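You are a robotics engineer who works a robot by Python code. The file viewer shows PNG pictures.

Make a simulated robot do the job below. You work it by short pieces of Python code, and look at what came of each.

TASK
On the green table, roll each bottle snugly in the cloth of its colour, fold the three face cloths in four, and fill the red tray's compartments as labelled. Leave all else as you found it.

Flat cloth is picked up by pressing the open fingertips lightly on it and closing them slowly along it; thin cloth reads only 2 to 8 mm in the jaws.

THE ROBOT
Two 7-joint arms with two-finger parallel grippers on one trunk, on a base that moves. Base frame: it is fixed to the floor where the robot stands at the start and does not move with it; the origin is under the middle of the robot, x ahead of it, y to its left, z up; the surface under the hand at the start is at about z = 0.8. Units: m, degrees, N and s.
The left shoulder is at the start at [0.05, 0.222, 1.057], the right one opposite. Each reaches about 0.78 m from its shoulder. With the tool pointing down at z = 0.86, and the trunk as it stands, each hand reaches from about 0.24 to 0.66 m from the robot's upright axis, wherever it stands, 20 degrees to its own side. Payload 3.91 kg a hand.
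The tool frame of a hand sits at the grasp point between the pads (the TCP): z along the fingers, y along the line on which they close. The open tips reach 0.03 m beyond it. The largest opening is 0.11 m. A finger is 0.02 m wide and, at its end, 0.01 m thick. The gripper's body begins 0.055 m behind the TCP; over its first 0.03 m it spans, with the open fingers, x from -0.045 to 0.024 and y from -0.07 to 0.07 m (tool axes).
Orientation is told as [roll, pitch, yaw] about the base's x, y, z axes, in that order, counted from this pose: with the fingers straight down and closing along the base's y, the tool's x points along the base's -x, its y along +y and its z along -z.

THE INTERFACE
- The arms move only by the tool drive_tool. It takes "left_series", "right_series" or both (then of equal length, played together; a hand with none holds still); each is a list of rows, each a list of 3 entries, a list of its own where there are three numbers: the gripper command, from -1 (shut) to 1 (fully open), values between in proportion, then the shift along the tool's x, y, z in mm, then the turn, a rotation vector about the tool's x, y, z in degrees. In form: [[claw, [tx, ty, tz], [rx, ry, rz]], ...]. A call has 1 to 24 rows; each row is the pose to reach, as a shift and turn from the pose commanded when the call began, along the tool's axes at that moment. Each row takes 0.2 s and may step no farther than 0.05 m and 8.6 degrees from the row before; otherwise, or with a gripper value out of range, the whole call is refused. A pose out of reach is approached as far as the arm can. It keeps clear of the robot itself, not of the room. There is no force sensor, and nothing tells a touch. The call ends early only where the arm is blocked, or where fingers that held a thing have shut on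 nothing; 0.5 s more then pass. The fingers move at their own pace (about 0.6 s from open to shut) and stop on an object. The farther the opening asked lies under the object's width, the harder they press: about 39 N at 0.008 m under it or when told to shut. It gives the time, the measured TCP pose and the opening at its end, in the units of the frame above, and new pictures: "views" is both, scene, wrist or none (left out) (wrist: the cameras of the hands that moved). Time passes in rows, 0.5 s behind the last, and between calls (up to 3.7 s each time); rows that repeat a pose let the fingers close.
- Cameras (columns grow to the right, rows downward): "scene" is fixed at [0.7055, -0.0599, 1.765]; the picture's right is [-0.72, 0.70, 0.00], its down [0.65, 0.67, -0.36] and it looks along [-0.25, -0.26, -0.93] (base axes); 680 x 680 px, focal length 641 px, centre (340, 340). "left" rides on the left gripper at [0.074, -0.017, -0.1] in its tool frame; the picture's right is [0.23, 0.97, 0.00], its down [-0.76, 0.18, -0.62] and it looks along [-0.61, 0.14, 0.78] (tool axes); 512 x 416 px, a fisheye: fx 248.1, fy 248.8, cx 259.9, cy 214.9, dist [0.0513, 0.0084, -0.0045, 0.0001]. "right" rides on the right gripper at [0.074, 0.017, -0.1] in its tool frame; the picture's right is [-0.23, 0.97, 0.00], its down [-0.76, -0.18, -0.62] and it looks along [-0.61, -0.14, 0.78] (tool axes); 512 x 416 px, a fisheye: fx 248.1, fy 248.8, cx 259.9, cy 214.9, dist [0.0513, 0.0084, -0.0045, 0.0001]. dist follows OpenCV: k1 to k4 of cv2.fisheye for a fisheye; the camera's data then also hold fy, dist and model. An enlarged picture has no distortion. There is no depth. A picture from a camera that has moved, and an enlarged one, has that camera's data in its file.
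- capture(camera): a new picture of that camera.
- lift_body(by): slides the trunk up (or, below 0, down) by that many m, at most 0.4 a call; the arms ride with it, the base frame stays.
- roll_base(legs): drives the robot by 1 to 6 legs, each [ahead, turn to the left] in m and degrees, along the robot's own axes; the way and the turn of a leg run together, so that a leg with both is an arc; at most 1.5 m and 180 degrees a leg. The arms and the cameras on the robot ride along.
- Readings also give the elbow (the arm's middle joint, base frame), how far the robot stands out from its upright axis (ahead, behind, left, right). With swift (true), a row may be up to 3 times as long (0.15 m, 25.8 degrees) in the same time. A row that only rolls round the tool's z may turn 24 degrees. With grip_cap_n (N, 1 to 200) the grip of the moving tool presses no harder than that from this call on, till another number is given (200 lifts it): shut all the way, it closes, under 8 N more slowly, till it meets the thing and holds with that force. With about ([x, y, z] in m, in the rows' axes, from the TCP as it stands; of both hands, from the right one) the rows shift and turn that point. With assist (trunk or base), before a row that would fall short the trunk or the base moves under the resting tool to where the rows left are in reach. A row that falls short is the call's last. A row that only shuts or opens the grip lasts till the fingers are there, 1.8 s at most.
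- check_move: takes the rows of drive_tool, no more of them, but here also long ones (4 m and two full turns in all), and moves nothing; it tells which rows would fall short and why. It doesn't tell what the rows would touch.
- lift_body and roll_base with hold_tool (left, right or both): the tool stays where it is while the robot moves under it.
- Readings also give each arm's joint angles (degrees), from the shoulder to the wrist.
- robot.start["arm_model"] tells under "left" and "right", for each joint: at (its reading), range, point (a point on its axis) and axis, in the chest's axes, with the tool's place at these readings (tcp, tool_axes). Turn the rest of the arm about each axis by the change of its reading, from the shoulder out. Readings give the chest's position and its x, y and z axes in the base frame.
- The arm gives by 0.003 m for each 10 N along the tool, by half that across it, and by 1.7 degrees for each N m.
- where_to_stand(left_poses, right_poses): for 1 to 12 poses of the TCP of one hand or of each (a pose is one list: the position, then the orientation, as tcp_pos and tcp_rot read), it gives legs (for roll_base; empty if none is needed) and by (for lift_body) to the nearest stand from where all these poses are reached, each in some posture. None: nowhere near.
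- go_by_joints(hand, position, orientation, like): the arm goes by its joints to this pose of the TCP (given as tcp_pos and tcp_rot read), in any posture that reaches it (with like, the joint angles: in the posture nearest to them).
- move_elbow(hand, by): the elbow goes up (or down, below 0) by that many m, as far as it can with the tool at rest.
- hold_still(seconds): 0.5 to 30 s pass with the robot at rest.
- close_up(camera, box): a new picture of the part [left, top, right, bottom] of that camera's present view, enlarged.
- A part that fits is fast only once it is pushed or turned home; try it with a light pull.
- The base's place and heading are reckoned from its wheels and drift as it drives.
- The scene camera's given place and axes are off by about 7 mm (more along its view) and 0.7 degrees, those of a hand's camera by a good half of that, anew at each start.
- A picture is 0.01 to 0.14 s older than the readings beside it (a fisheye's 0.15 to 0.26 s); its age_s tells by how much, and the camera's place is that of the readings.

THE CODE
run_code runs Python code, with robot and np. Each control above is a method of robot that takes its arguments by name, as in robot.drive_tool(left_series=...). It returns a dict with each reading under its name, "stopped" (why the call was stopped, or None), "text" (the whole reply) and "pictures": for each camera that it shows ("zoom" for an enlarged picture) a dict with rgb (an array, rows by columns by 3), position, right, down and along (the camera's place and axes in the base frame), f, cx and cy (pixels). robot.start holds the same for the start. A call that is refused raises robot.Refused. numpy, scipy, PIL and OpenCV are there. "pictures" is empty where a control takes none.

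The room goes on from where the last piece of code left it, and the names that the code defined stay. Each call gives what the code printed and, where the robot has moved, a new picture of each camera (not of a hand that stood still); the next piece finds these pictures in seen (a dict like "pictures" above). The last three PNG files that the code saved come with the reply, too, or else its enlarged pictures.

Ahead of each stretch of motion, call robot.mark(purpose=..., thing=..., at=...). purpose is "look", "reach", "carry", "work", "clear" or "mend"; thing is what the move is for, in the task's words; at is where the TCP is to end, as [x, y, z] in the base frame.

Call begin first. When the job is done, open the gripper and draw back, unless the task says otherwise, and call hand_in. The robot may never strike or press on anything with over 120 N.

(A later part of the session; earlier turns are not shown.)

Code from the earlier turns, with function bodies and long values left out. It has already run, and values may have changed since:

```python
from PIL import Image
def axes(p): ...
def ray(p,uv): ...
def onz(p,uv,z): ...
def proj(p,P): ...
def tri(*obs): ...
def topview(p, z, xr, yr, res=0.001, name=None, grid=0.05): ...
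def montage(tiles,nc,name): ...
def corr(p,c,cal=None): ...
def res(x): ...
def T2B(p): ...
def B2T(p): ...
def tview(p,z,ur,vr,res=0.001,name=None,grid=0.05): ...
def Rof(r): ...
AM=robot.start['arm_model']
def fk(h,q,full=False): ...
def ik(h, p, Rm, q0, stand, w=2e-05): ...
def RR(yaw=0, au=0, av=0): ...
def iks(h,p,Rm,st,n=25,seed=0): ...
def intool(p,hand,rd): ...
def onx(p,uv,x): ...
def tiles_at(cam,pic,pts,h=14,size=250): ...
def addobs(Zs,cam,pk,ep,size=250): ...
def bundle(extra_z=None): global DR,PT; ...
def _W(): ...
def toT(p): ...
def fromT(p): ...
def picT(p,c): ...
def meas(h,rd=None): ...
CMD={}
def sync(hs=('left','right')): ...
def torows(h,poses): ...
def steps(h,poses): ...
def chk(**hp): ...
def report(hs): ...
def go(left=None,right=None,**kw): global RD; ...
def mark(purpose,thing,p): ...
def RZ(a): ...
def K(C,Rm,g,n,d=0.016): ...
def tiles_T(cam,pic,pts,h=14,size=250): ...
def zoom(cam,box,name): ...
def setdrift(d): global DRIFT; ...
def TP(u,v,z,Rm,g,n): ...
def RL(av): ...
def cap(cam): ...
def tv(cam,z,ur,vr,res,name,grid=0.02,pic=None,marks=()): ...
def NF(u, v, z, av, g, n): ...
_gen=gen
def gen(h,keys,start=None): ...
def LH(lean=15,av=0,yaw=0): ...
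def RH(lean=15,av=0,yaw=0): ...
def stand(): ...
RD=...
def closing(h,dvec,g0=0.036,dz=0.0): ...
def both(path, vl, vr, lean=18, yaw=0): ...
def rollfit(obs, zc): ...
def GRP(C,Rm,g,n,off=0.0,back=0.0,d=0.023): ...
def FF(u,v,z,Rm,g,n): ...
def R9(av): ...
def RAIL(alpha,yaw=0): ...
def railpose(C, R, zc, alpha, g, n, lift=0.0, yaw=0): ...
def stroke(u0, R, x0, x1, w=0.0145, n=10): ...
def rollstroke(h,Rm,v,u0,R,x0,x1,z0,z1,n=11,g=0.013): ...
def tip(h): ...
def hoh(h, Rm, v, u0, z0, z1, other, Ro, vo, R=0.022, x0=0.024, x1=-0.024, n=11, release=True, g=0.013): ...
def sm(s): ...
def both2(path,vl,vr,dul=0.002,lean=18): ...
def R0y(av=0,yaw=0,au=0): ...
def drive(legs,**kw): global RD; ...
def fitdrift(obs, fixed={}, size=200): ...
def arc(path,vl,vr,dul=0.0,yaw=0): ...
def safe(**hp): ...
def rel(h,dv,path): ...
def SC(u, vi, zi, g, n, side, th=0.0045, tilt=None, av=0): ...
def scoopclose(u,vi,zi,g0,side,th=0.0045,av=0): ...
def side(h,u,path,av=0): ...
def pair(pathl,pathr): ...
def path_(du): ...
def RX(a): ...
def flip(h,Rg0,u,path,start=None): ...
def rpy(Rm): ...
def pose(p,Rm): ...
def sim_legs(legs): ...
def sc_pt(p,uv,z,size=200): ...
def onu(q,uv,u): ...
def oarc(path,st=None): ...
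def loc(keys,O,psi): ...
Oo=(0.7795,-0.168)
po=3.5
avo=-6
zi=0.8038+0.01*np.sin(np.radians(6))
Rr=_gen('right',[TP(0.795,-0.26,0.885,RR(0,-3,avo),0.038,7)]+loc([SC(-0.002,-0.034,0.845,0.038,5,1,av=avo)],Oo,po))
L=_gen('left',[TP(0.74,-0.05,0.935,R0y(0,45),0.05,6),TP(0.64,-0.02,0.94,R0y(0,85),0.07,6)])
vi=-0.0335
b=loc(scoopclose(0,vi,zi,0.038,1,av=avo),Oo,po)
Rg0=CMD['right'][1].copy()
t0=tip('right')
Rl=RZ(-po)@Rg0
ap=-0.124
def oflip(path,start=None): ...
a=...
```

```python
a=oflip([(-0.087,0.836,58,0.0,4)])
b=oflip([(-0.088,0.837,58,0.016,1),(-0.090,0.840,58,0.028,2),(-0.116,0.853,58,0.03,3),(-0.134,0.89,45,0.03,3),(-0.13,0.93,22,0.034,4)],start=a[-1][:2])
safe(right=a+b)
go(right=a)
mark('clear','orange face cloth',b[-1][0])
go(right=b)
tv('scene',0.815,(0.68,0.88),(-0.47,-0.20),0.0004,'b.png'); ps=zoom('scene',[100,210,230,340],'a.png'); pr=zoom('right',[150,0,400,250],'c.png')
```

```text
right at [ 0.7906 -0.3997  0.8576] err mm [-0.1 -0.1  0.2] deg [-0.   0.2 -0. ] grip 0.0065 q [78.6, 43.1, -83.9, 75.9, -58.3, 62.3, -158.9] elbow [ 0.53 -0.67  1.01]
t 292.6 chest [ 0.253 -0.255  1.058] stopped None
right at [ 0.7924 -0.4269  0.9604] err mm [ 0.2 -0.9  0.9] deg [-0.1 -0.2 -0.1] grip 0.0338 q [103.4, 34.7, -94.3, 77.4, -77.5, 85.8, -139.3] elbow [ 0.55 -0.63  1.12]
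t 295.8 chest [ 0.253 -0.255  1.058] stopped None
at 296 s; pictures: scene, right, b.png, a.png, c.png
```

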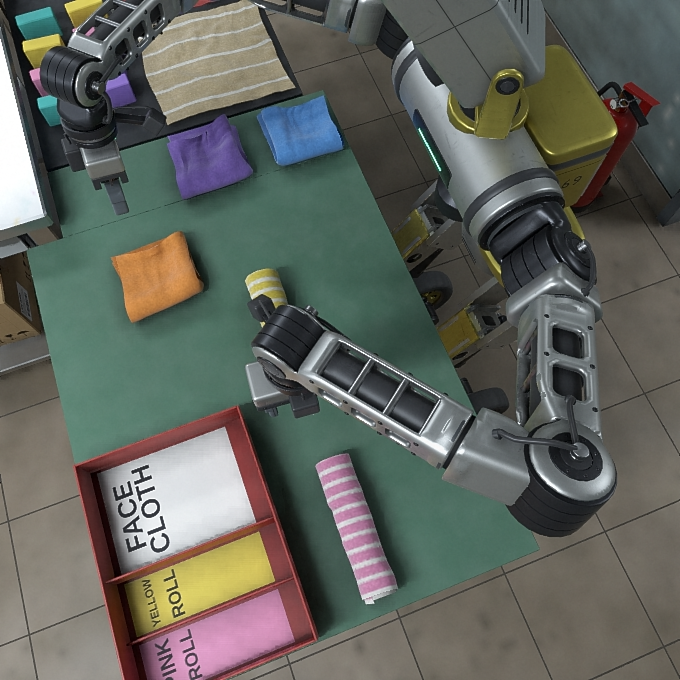

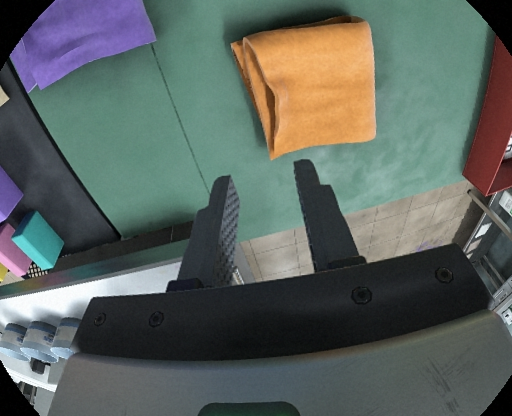

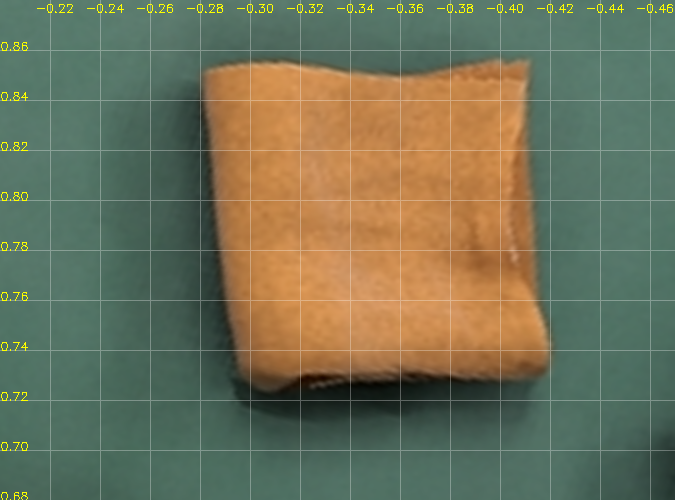

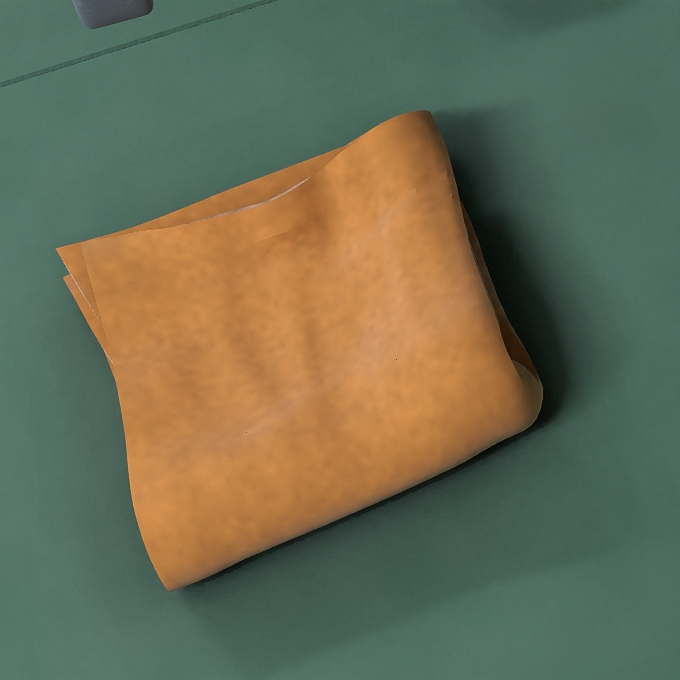

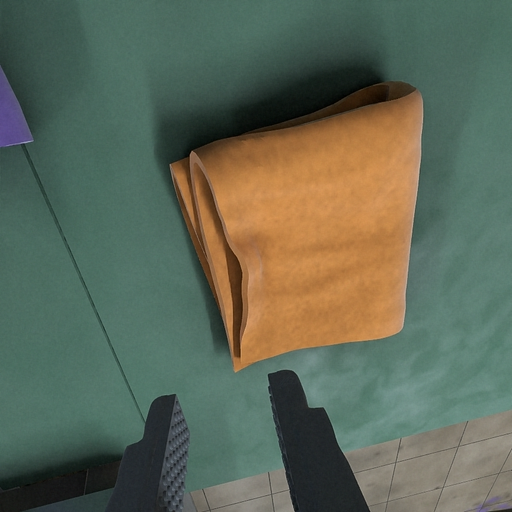

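```python
q0=np.array(RD['left_joint angles']); st=stand()
print(np.round(AM['left']['range'],0).tolist())
def Rpl(y,av,au=0): return RR(y,au,av)
tests={'ypick':K([0.632,-0.175,0.825],RZ(-90)@Rpl(180,-10),0,0,0.022),'yplace':K([0.851,0.135,0.832],Rpl(180,-10),0,0,0.022),'yhover':K([0.851,0.16,0.92],Rpl(180,-10),0,0,0.022),
'ppick':K([0.629,0.145,0.825],RZ(90)@Rpl(0,-15),0,0,0.022),'pplace':K([0.851,0.22,0.832],Rpl(0,-15),0,0,0.022),'phover':K([0.851,0.195,0.92],Rpl(0,-15),0,0,0.022),
'orange':TP(0.79,-0.30,0.81,RR(5,-10,-5),0,0),'purple':TP(0.645,-0.495,0.81,RR(0,-10,0),0,0),'blue':TP(0.47,-0.495,0.81,RR(0,-10,0),0,0),'blueup':TP(0.47,-0.52,0.95,RR(0,-20,0),0,0),
'drape0':TP(0.92,0.012,0.93,R9(-25),0,0),'drape1':TP(0.81,0.012,0.82,R9(-15),0,0)}
for n,k in tests.items():
    q,e,el=ik('left',k[0],k[1],q0,st); print(n,np.round(q),round(e*1000,1),np.round(el,2))
tv('left',0.826,(0.57,0.70),(-0.30,0.28),0.0006,'a.png')
```

```text
[[-66.0, 170.0], [-23.0, 147.0], [-147.0, 147.0], [2.0, 144.0], [-164.0, 164.0], [-115.0, 115.0], [-172.0, 172.0]]
ypick [ 108.   35. -116.  116.  -80.   60.  -15.] 0.0 [[ 0.3  -0.1   1.06]
 [ 0.3  -0.03  1.06]
 [ 0.37  0.02  1.08]
 [ 0.55  0.12  1.13]
 [ 0.59  0.04  1.1 ]
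 [ 0.63 -0.14  1.03]
 [ 0.63 -0.15  0.98]]
yplace [ 104.   42. -124.   55.  -68.   66.    8.] 0.0 [[ 0.3  -0.1   1.06]
 [ 0.3  -0.03  1.06]
 [ 0.37  0.03  1.07]
 [ 0.53  0.15  1.1 ]
 [ 0.63  0.16  1.09]
 [ 0.81  0.13  1.04]
 [ 0.82  0.14  0.99]]
yhover [ 112.   42. -123.   49.  -67.   78.    2.] 0.0 [[ 0.3  -0.1   1.06]
 [ 0.3  -0.03  1.06]
 [ 0.37  0.03  1.08]
 [ 0.53  0.15  1.13]
 [ 0.62  0.17  1.14]
 [ 0.81  0.16  1.13]
 [ 0.82  0.16  1.07]]
ppick [ 122.   74. -132.  115.  -99.   86.  -50.] 0.0 [[ 0.3  -0.1   1.06]
 [ 0.3  -0.03  1.06]
 [ 0.33  0.05  1.07]
 [ 0.4   0.25  1.1 ]
 [ 0.48  0.21  1.08]
 [ 0.63  0.09  1.03]
 [ 0.63  0.1   0.98]]
pplace [  94.   55. -102.   60.  -90.   66. -169.] 26.5 [[ 0.3  -0.1   1.06]
 [ 0.3  -0.03  1.06]
 [ 0.36  0.04  1.06]
 [ 0.49  0.2   1.07]
 [ 0.59  0.21  1.06]
 [ 0.78  0.19  1.03]
 [ 0.8   0.2   0.98]]
phover [ 102.   53.  -97.   60.  -90.   79. -169.] 19.9 [[ 0.3  -0.1   1.06]
 [ 0.3  -0.03  1.06]
 [ 0.36  0.04  1.07]
 [ 0.5   0.19  1.09]
 [ 0.59  0.2   1.1 ]
 [ 0.78  0.18  1.12]
 [ 0.8   0.18  1.07]]
orange [  96.    4. -108.   63.  -75.   66. -119.] 0.0 [[ 0.3  -0.1   1.06]
 [ 0.3  -0.03  1.06]
 [ 0.39 -0.03  1.07]
 [ 0.6  -0.04  1.08]
 [ 0.67 -0.1   1.07]
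 [ 0.77 -0.26  1.03]
 [ 0.78 -0.27  0.97]]
purple [ 84. -20. -90.  60. -94.  76. -99.] 14.9 [[ 0.3  -0.1   1.06]
 [ 0.3  -0.03  1.06]
 [ 0.39 -0.06  1.05]
 [ 0.58 -0.16  1.03]
 [ 0.61 -0.24  1.03]
 [ 0.64 -0.44  1.03]
 [ 0.64 -0.45  0.97]]
blue [  79.  -20.  -90.   92. -104.   81.  -67.] 21.5 [[ 0.3  -0.1   1.06]
 [ 0.3  -0.03  1.06]
 [ 0.39 -0.06  1.04]
 [ 0.57 -0.16  1.01]
 [ 0.55 -0.25  1.01]
 [ 0.48 -0.43  1.02]
 [ 0.48 -0.44  0.97]]
blueup [120. -20. -90.  89. -69.  60. -71.] 8.6 [[ 0.3  -0.1   1.06]
 [ 0.3  -0.03  1.06]
 [ 0.38 -0.06  1.1 ]
 [ 0.54 -0.16  1.19]
 [ 0.53 -0.25  1.19]
 [ 0.47 -0.43  1.16]
 [ 0.47 -0.45  1.1 ]]
drape0 [ 110.   32. -116.   59.  -78.   63.  -64.] 0.0 [[ 0.3  -0.1   1.06]
 [ 0.3  -0.03  1.06]
 [ 0.38  0.01  1.08]
 [ 0.55  0.11  1.14]
 [ 0.65  0.09  1.14]
 [ 0.83  0.01  1.13]
 [ 0.85  0.01  1.08]]
drape1 [ 108.   45. -122.   87.  -86.   60.  -49.] 0.0 [[ 0.3  -0.1   1.06]
 [ 0.3  -0.03  1.06]
 [ 0.37  0.03  1.08]
 [ 0.52  0.16  1.12]
 [ 0.6   0.12  1.09]
 [ 0.75  0.01  1.03]
 [ 0.77  0.01  0.98]]
at 296 s; pictures: a.png
```

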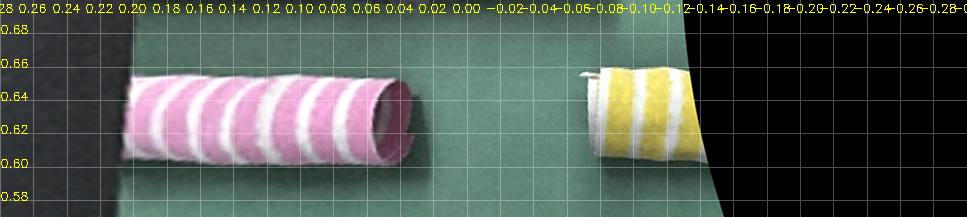

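```python
Ry_place=Rpl(180,-10); Ry_pick=RZ(-90)@Ry_place
Cy=np.array([0.632,-0.171,0.8255])
L=_gen('left',[GRP(Cy+[0,0.02,0.085],Ry_pick,0.072,5,d=0.022),GRP(Cy,Ry_pick,0.072,3,back=0.045,d=0.022)])
Rr=_gen('right',[TP(0.74,-0.56,0.955,RR(-5,12,-8),0.034,4),TP(0.65,-0.68,0.96,RR(-15,5,-8),0.034,4)])
safe(left=L,right=Rr)
mark('reach','yellow roll',GRP(Cy,Ry_pick,0,0,d=0.022)[0])
go(left=L,right=Rr)
tv('left',0.826,(0.57,0.70),(-0.30,-0.04),0.0003,'a.png',grid=0.01); tv('scene',0.826,(0.57,0.70),(-0.30,0.28),0.0006,'b.png')
```

```text
left at [ 0.6324 -0.1591  0.8914] err mm [ 0.4  0.2 -0.1] deg [-0.   0.1  0.1] grip 0.0702 q [116.7, 37.3, -116.8, 116.6, -71.5, 62.8, -18.8] elbow [0.53 0.13 1.16]
right at [ 0.6451 -0.6828  0.9897] err mm [-0.7 -0.2  0.1] deg [ 0.2 -0.1 -0.2] grip 0.0338 q [110.4, 82.0, -90.0, 100.4, -81.0, 100.0, -145.4] elbow [ 0.36 -0.77  1.08]
t 297.9 chest [ 0.253 -0.255  1.058] stopped None
at 298 s; pictures: scene, right, left, a.png, b.png
```

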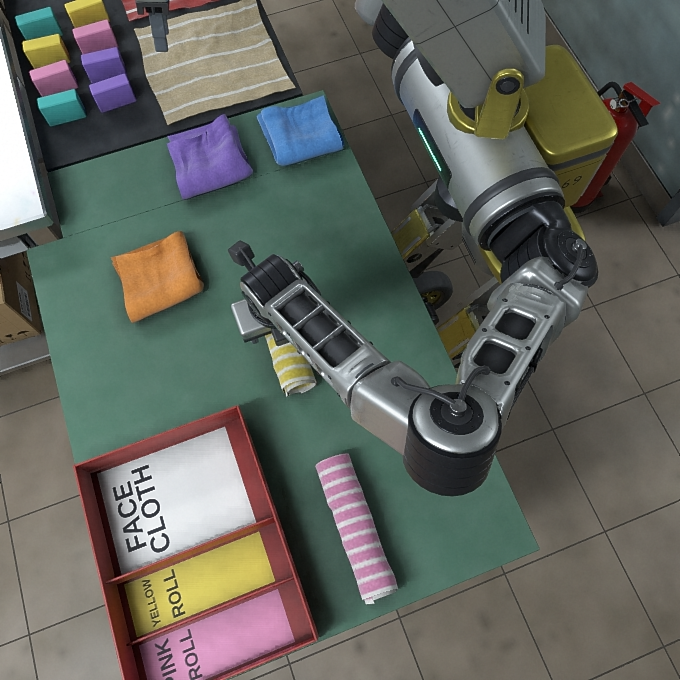

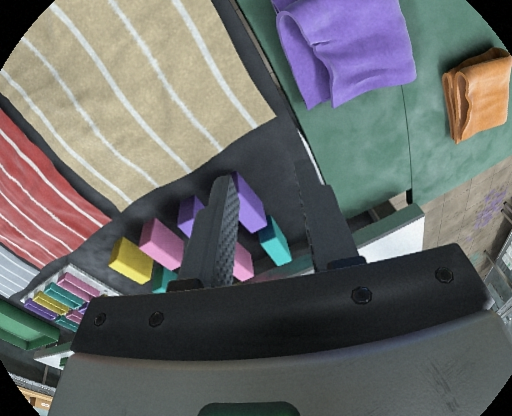

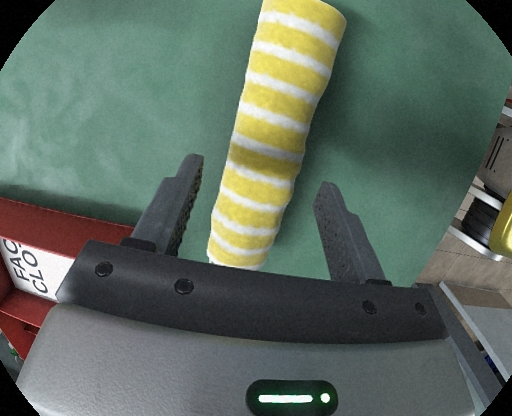

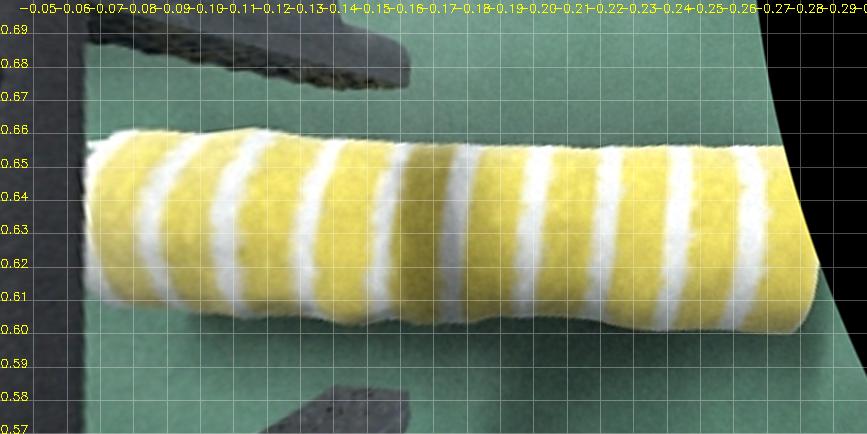

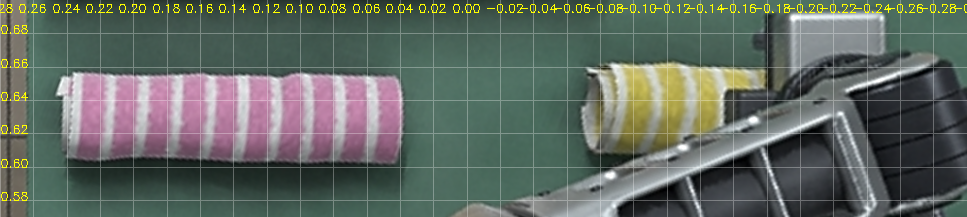

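```python
Ry_pick=RZ(-92)@Ry_place
Cy=np.array([0.631,-0.175,0.8255])
a=_gen('left',[GRP(Cy,Ry_pick,0.068,3,d=0.021),GRP(Cy,Ry_pick,0.056,1,d=0.021),GRP(Cy,Ry_pick,0.0,1,d=0.021)]); a+= [a[-1]]*2
go(left=a,grip_cap_n=15)
zoom('left',[150,60,400,310],'a.png')
```

```text
left at [ 0.6313 -0.1709  0.846 ] err mm [ 0.1  0.5 -0.2] deg [ 0.   0.2 -0. ] grip 0.045 q [110.8, 34.0, -119.1, 115.6, -77.6, 58.1, -17.7] elbow [0.55 0.12 1.14]
t 300.8 chest [ 0.253 -0.255  1.058] stopped None
at 301 s; pictures: scene, left, a.png
```

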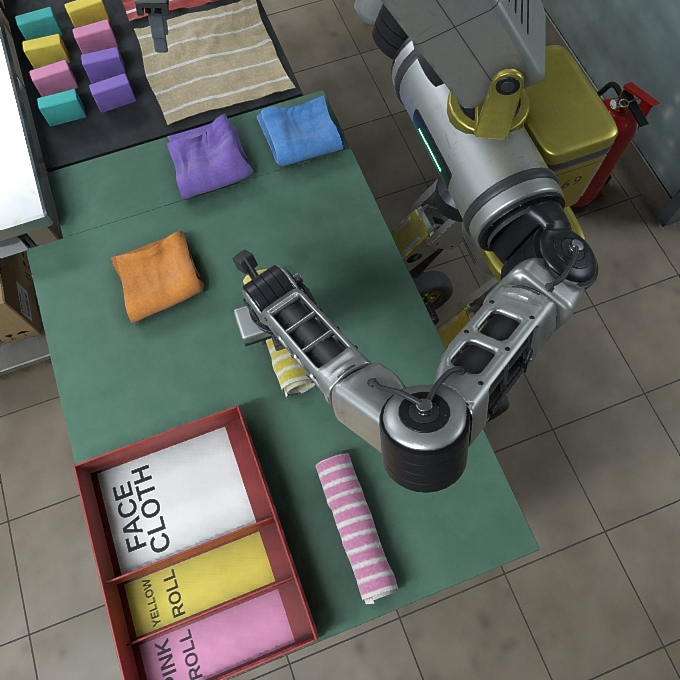

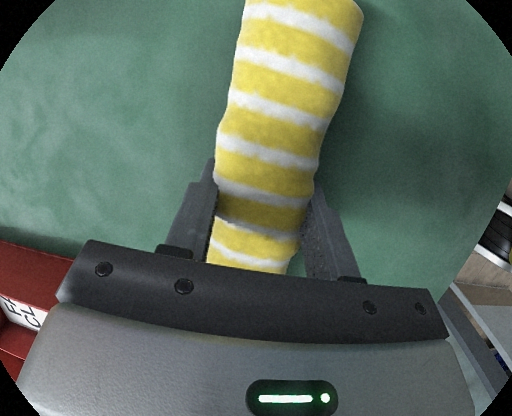

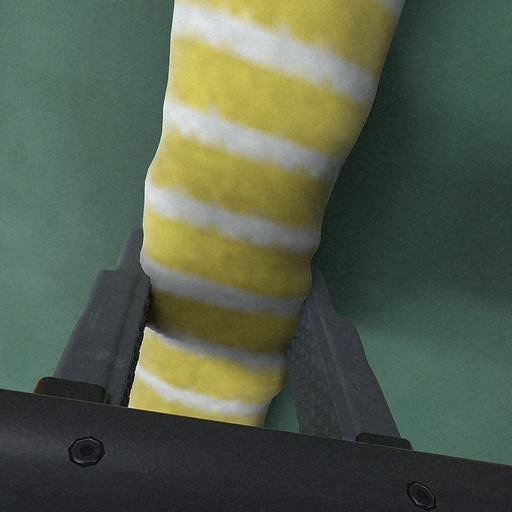

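```python
mark('carry','yellow roll',GRP([0.851,0.135,0.832],Ry_place,0,0,d=0.021)[0])
a=_gen('left',[GRP(Cy+[0,0,0.015],Ry_pick,0.0,2,d=0.021),GRP(Cy+[0.012,0.012,0.07],RZ(-86)@Ry_place,0.0,3,d=0.021)])
go(left=a)
zoom('scene',[220,250,370,400],'a.png'); zoom('left',[130,0,430,300],'b.png'); zoom('right',[412,0,512,140],'c.png')
```

```text
left at [ 0.6428 -0.1591  0.9165] err mm [0.1 0.3 0.3] deg [-0.   0.2  0.1] grip 0.045 q [118.9, 37.1, -115.1, 114.1, -68.2, 65.8, -17.1] elbow [0.53 0.13 1.17]
t 302.3 chest [ 0.253 -0.255  1.058] stopped None
at 303 s; pictures: scene, left, a.png, b.png, c.png
```

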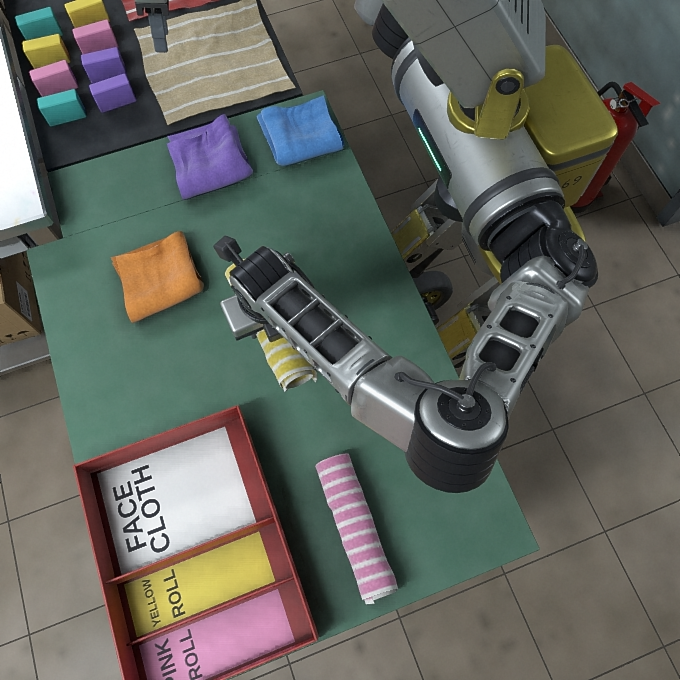

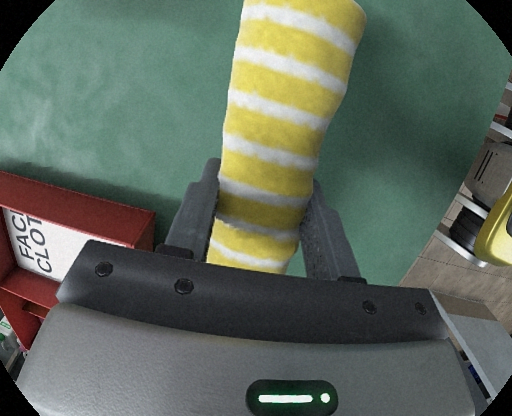

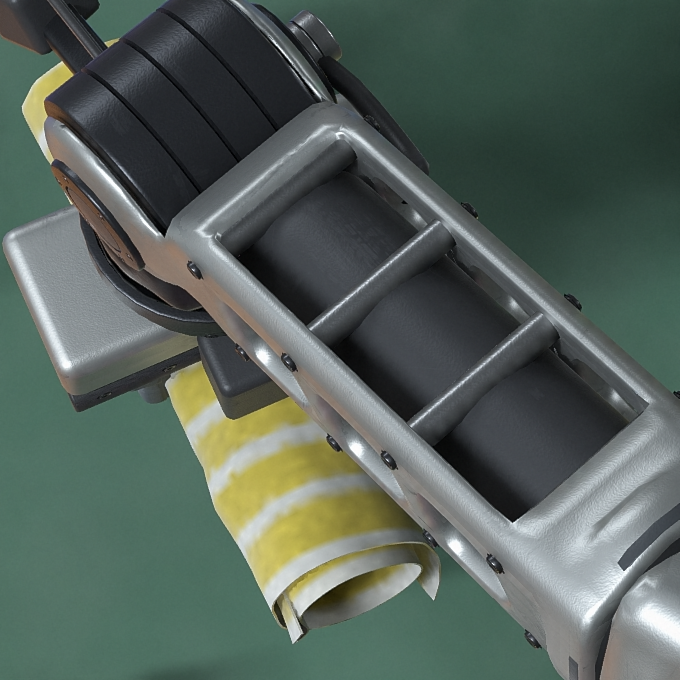

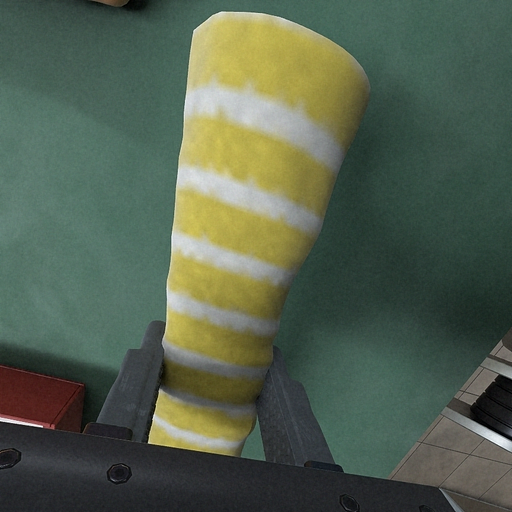

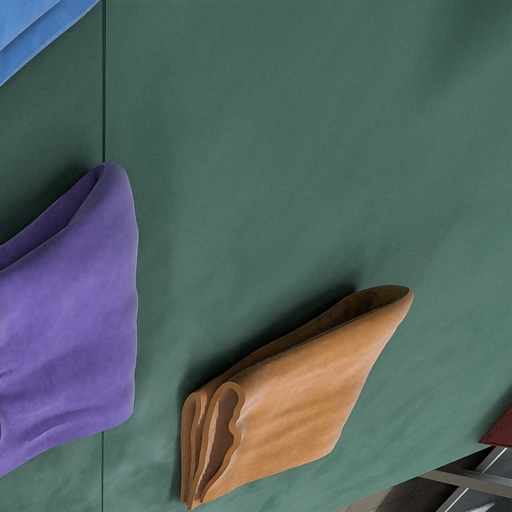

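```python
a=gen('left',[GRP([0.705,-0.04,0.925],RZ(-48)@Ry_place,0.0,5,d=0.021),GRP([0.815,0.12,0.925],RZ(-10)@Ry_place,0.0,5,d=0.021),GRP([0.851,0.158,0.895],Ry_place,0.0,4,d=0.021)])
safe(left=a); go(left=a)
tv('left',0.895,(0.72,1.0),(0.06,0.28),0.0004,'a.png',grid=0.01); tv('scene',0.895,(0.70,1.0),(0.04,0.28),0.0004,'b.png',grid=0.01); Image.fromarray(cap('right')['rgb']).save('c.png')
```

```text
left at [0.848  0.1581 0.9154] err mm [ 0.6  0.1 -0.3] deg [-0.1  0.2 -0.1] grip 0.045 q [108.4, 42.8, -121.5, 50.0, -68.1, 75.0, 2.9] elbow [0.53 0.16 1.12]
t 306.0 chest [ 0.253 -0.255  1.059] stopped None
at 306 s; pictures: scene, left, a.png, b.png, c.png
```

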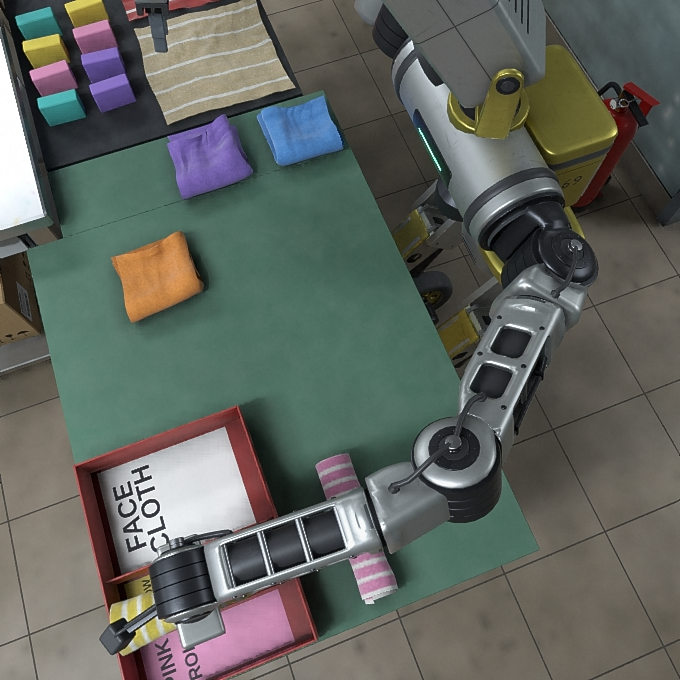

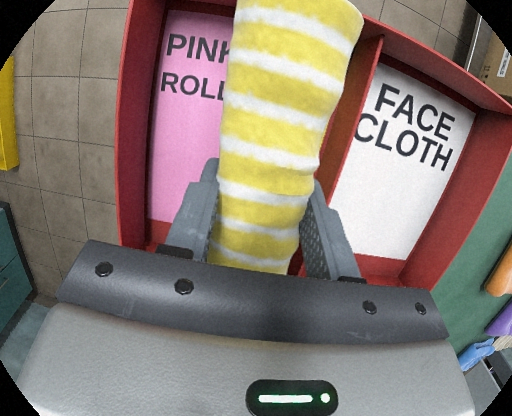

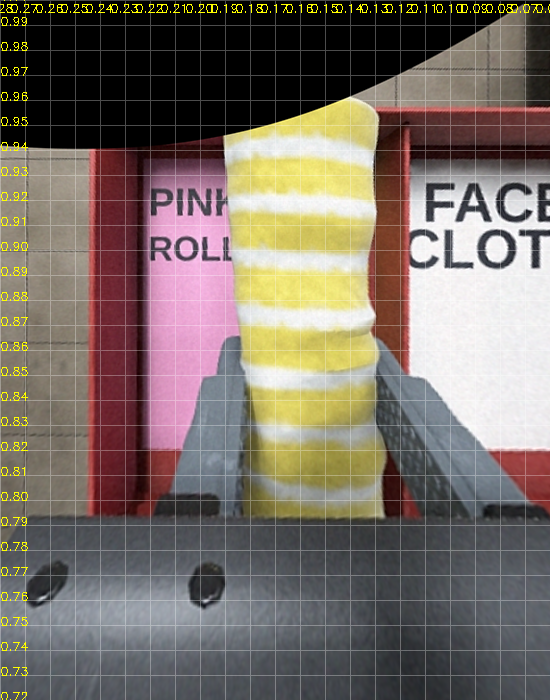

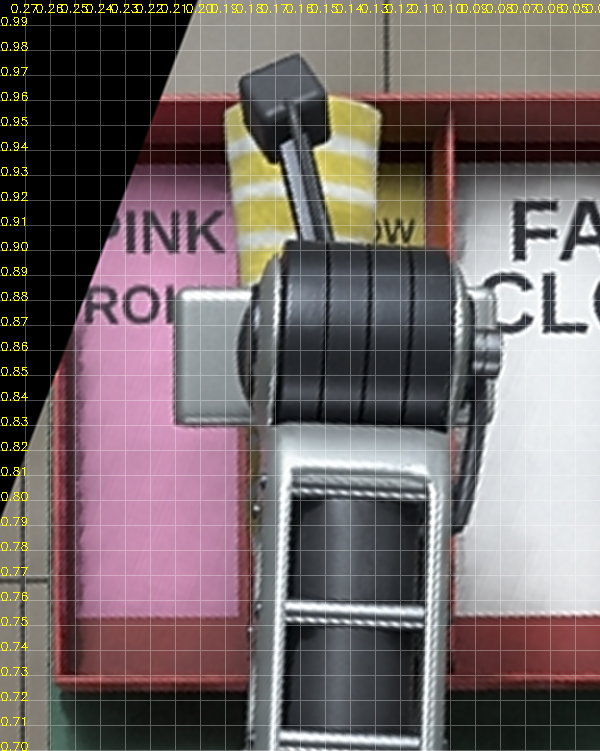

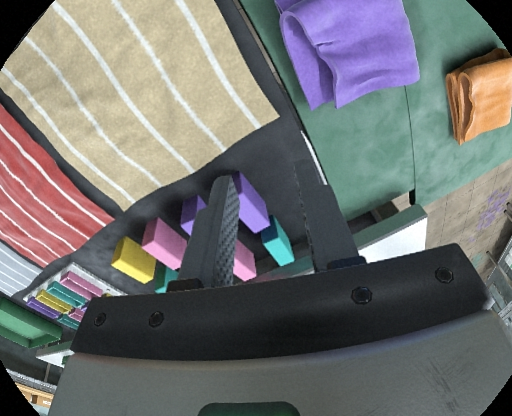

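```python
tv('left',0.849,(0.78,0.99),(0.07,0.13),0.0002,'a.png',grid=0.01); tv('left',0.8636,(0.78,0.99),(0.23,0.29),0.0002,'b.png',grid=0.01)
Image.fromarray(np.hstack([np.array(Image.open('b.png')),np.array(Image.open('a.png'))])).save('a.png')
```

```text
at 306 s; pictures: b.png, a.png
```

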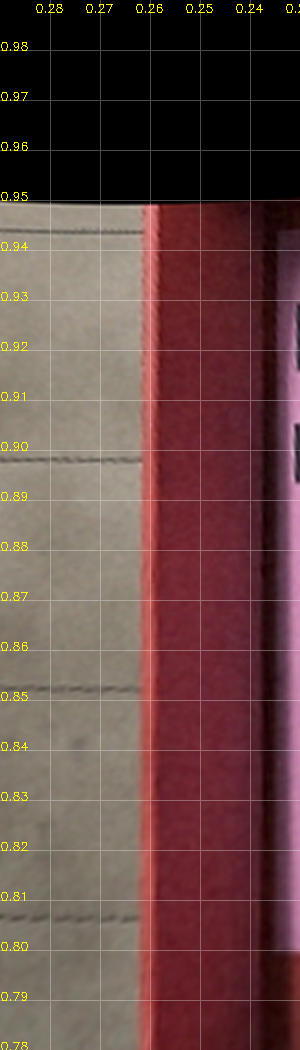

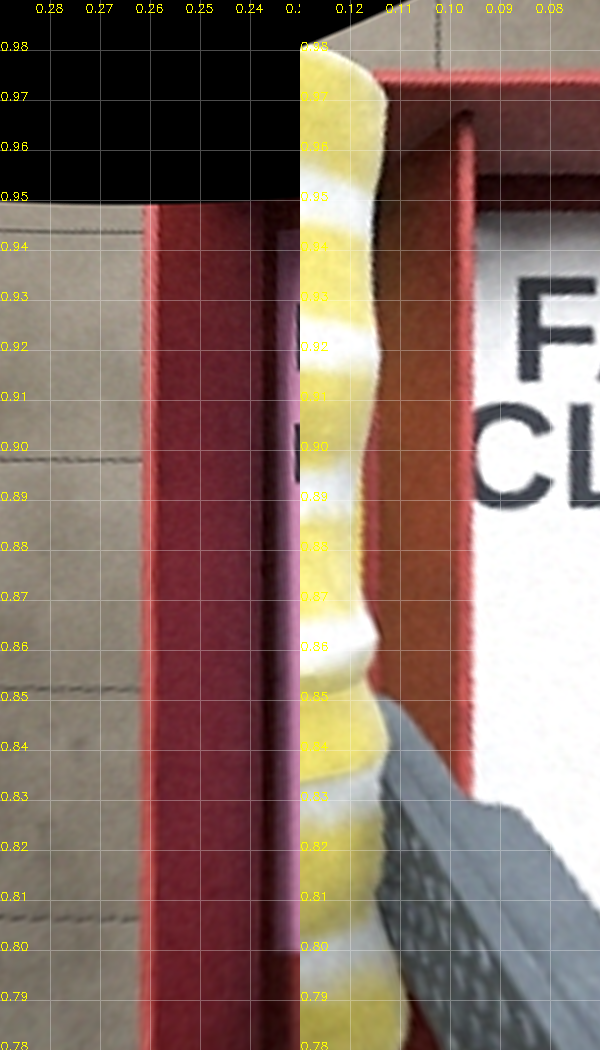

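```python
a=gen('left',[GRP([0.851,0.161,0.862],Ry_place,0.0,2,d=0.021),GRP([0.851,0.160,0.847],Ry_place,0.0,2,d=0.021),GRP([0.851,0.147,0.839],Ry_place,0.0,3,d=0.021),GRP([0.851,0.137,0.8315],Ry_place,0.0,3,d=0.021)])
safe(left=a); go(left=a)
zoom('left',[130,0,430,300],'a.png'); zoom('scene',[85,545,205,665],'b.png')
```

```text
left at [0.8477 0.1373 0.8517] err mm [ 0.3  0.3 -0.5] deg [-0.1  0.3 -0.1] grip 0.045 q [102.3, 42.7, -121.7, 54.5, -70.0, 67.2, 7.5] elbow [0.53 0.15 1.1 ]
t 308.4 chest [ 0.253 -0.255  1.059] stopped None
at 308 s; pictures: scene, left, a.png, b.png
```

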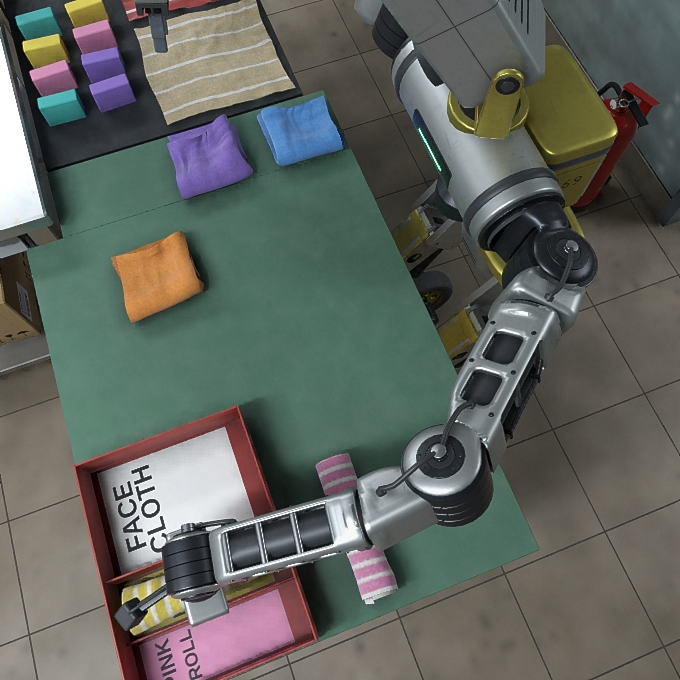

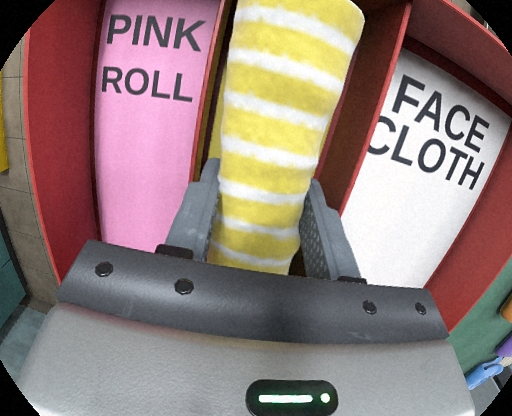

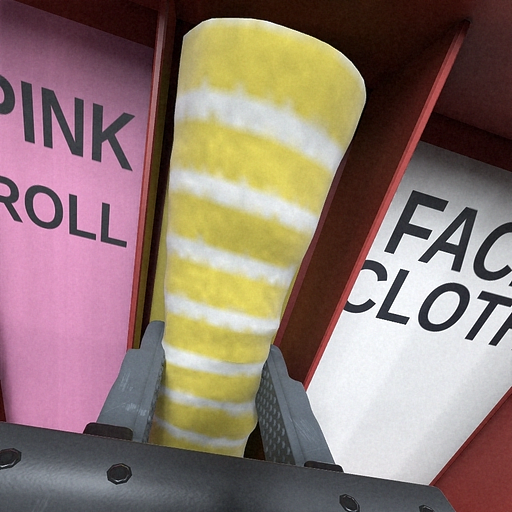

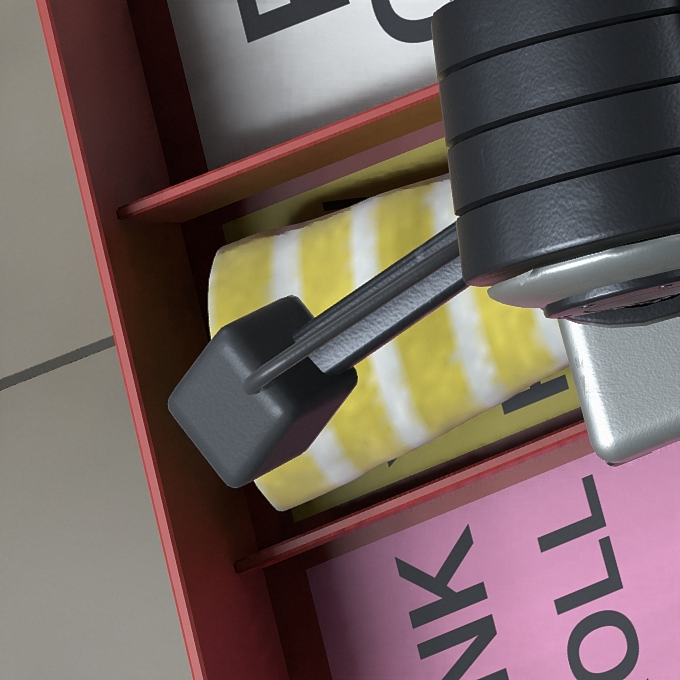

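```python
Rp_place=Rpl(180,-14); Rp_pick=RZ(90)@Rp_place
Cp=np.array([0.6295,0.141,0.8255])
a=_gen('left',[GRP([0.851,0.137,0.8305],Ry_place,0.0,1,d=0.021)])
a+=[(a[-1][0],a[-1][1],0.053)]*2
b=_gen('left',[GRP([0.851,0.138,0.838],Ry_place,0.055,2,d=0.021),GRP([0.850,0.140,0.856],Ry_place,0.060,2,d=0.021),GRP([0.835,0.142,0.905],Ry_place,0.068,2,d=0.021)],a[-1][:2])
safe(left=a+b)
mark('clear','yellow roll',b[-1][0])
go(left=a+b)
c=gen('left',[GRP([0.70,0.14,0.915],RZ(55)@Rp_place,0.072,6,d=0.021),GRP(Cp,Rp_pick,0.072,5,back=0.048,d=0.021)])
safe(left=c)
mark('reach','pink roll',GRP(Cp,Rp_pick,0,0,d=0.021)[0])
go(left=c)
tv('left',0.826,(0.57,0.70),(0.02,0.28),0.0003,'a.png',grid=0.01); zoom('scene',[85,500,305,680],'b.png')
```

```text
left at [0.8317 0.1425 0.9255] err mm [ 0.3  0.5 -0.2] deg [-0.1  0.1 -0.1] grip 0.0676 q [113.2, 45.8, -123.7, 59.8, -69.2, 74.5, 8.7] elbow [0.51 0.17 1.13]
t 310.7 chest [ 0.253 -0.255  1.058] stopped None
left at [0.629  0.1247 0.8928] err mm [-0.5  0.4  0.3] deg [ 0.3 -0.3  0.3] grip 0.0707 q [123.0, 73.7, -124.2, 116.4, -94.1, 93.2, 130.7] elbow [0.4  0.25 1.1 ]
t 313.5 chest [ 0.253 -0.255  1.059] stopped None
at 314 s; pictures: scene, left, a.png, b.png
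```

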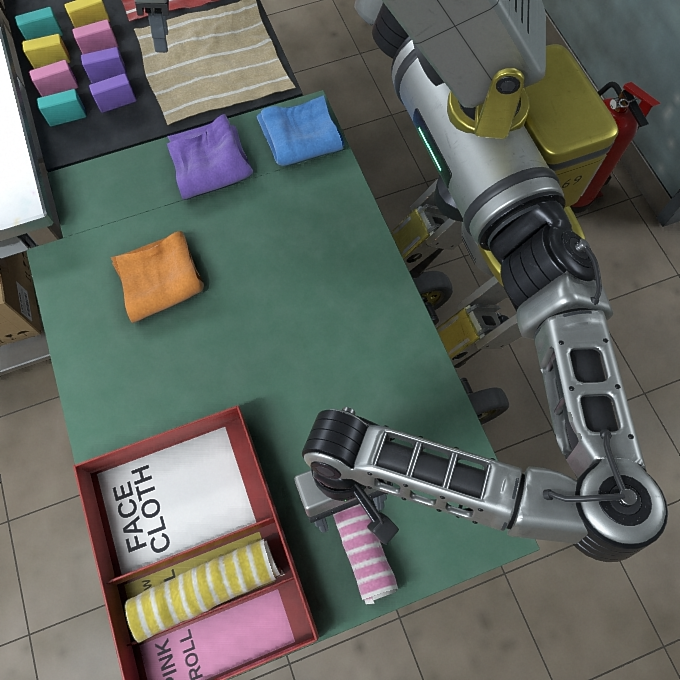

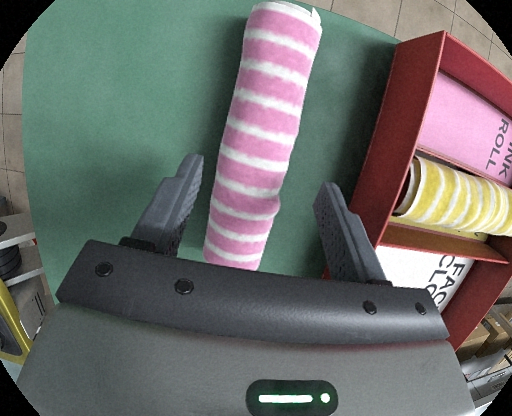

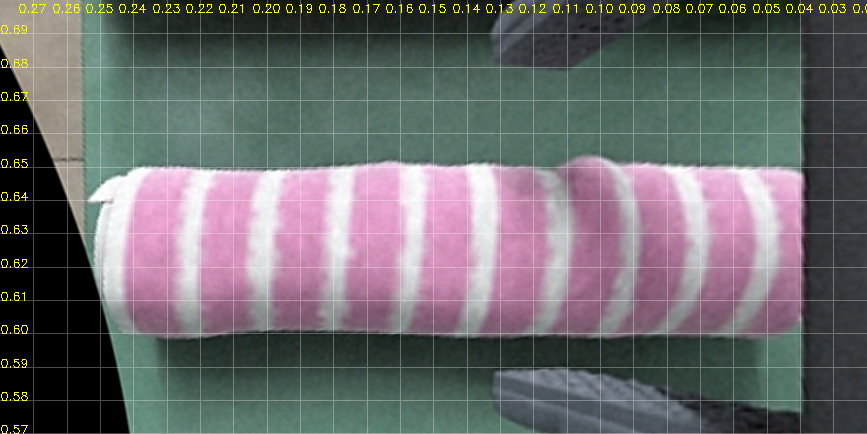

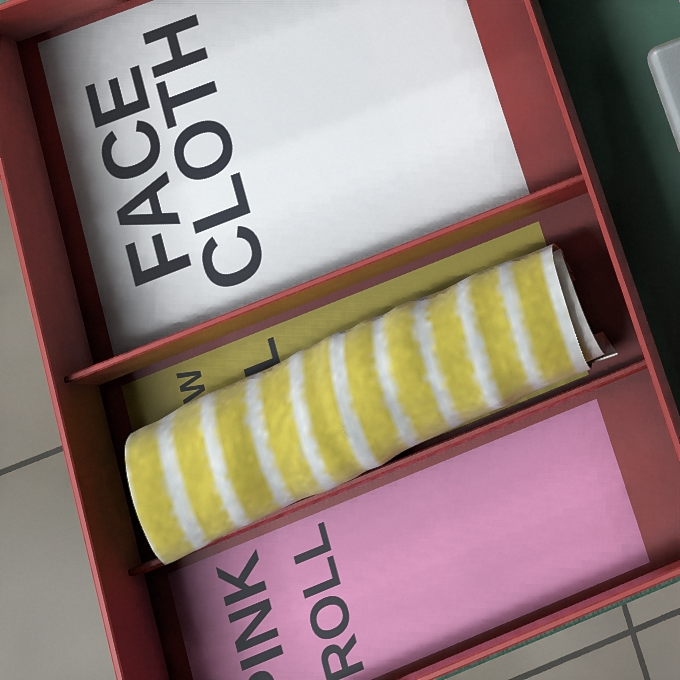

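```python
zoom('left',[380,130,512,262],'a.png'); tv('scene',0.832,(0.71,0.99),(0.07,0.27),0.0003,'b.png',grid=0.01); zoom('scene',[240,520,300,590],'c.png')
```

```text
at 314 s; pictures: a.png, b.png, c.png
```

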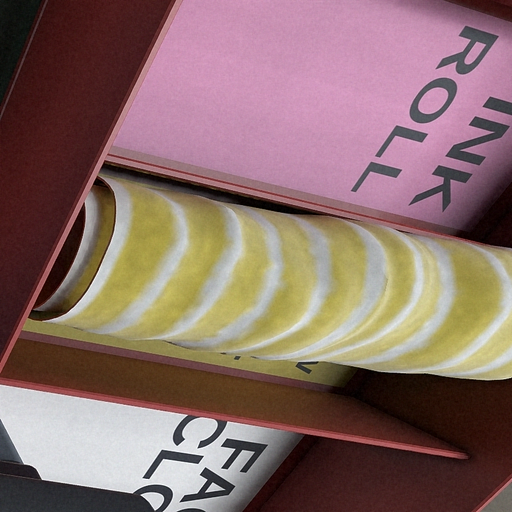

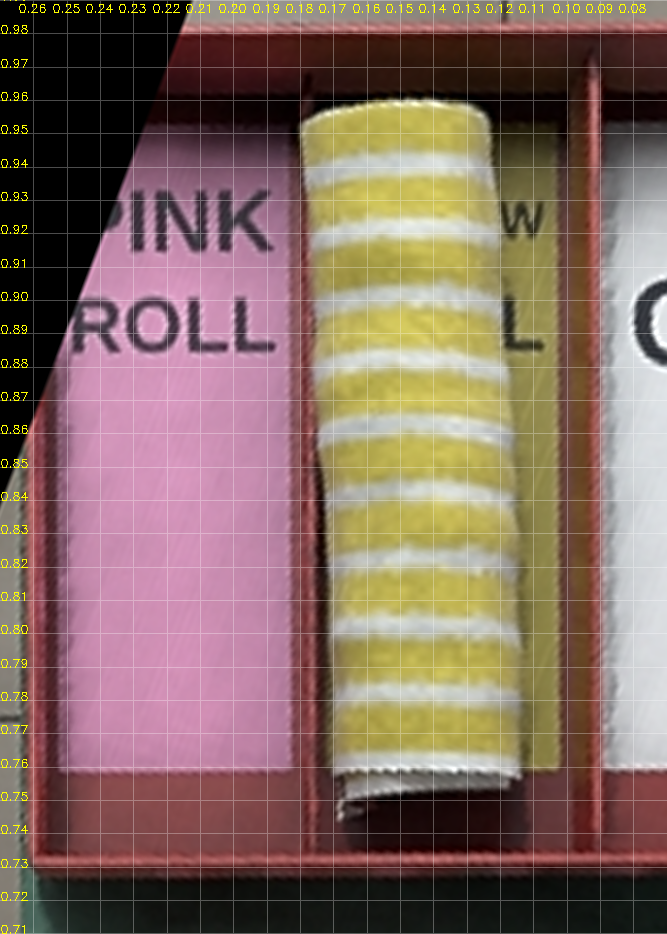

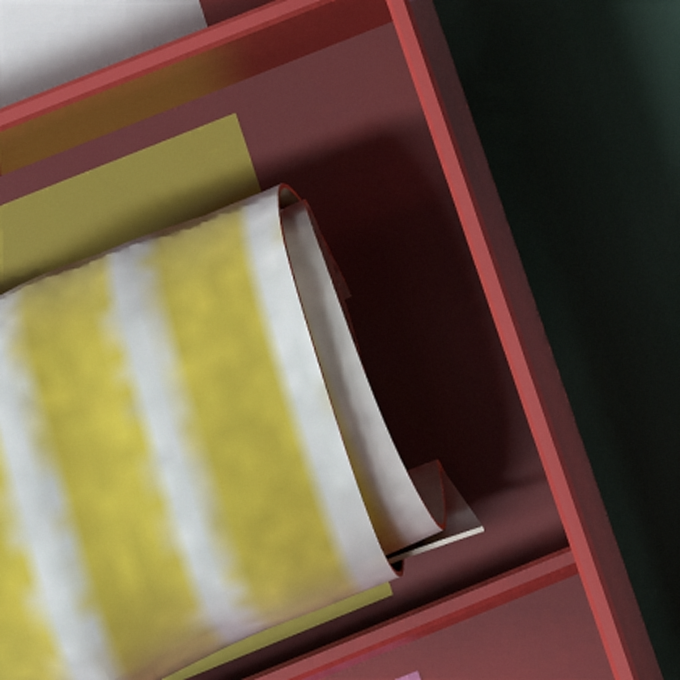

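```python
Cp=np.array([0.626,0.143,0.8255])
a=_gen('left',[GRP(Cp,Rp_pick,0.068,3,d=0.021),GRP(Cp,Rp_pick,0.056,1,d=0.021),GRP(Cp,Rp_pick,0.0,1,d=0.021)]); a+= [a[-1]]*2
go(left=a,grip_cap_n=15)
assert 0.04<RD['left_grip_width']<0.05
mark('carry','pink roll',GRP([0.851,0.217,0.831],Rp_place,0,0,d=0.021)[0])
a=gen('left',[GRP(Cp+[0,0,0.015],Rp_pick,0.0,2,d=0.021),GRP(Cp+[0.008,0.006,0.085],RZ(84)@Rp_place,0.0,3,d=0.021),GRP([0.70,0.175,0.93],RZ(50)@Rp_place,0.0,4,d=0.021),GRP([0.81,0.205,0.93],RZ(10)@Rp_place,0.0,5,d=0.021),GRP([0.851,0.211,0.905],Rpl(180,-14,-6),0.0,3,d=0.021)])
safe(left=a); go(left=a)
tv('left',0.905,(0.78,1.0),(0.14,0.30),0.0003,'a.png',grid=0.01); tv('scene',0.905,(0.70,1.0),(0.10,0.30),0.0004,'b.png',grid=0.01); tv('left',0.8636,(0.78,1.0),(0.14,0.30),0.0003,'c.png',grid=0.01)
```

```text
left at [0.6262 0.138  0.8463] err mm [0.2 0.1 0.4] deg [0.2 0.  0.2] grip 0.045 q [114.9, 75.9, -123.6, 115.6, -99.8, 88.1, 129.8] elbow [0.39 0.25 1.08]
t 316.6 chest [ 0.253 -0.255  1.057] stopped None
left at [0.8455 0.2134 0.9247] err mm [-0.5  0.2 -0.6] deg [-0.2 -0.1  0.1] grip 0.0447 q [102.0, 47.6, -105.9, 39.8, -71.2, 78.7, -9.7] elbow [0.52 0.17 1.1 ]
t 321.0 chest [ 0.253 -0.255  1.057] stopped None
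at 321 s; pictures: scene, left, a.png, b.png, c.png
```

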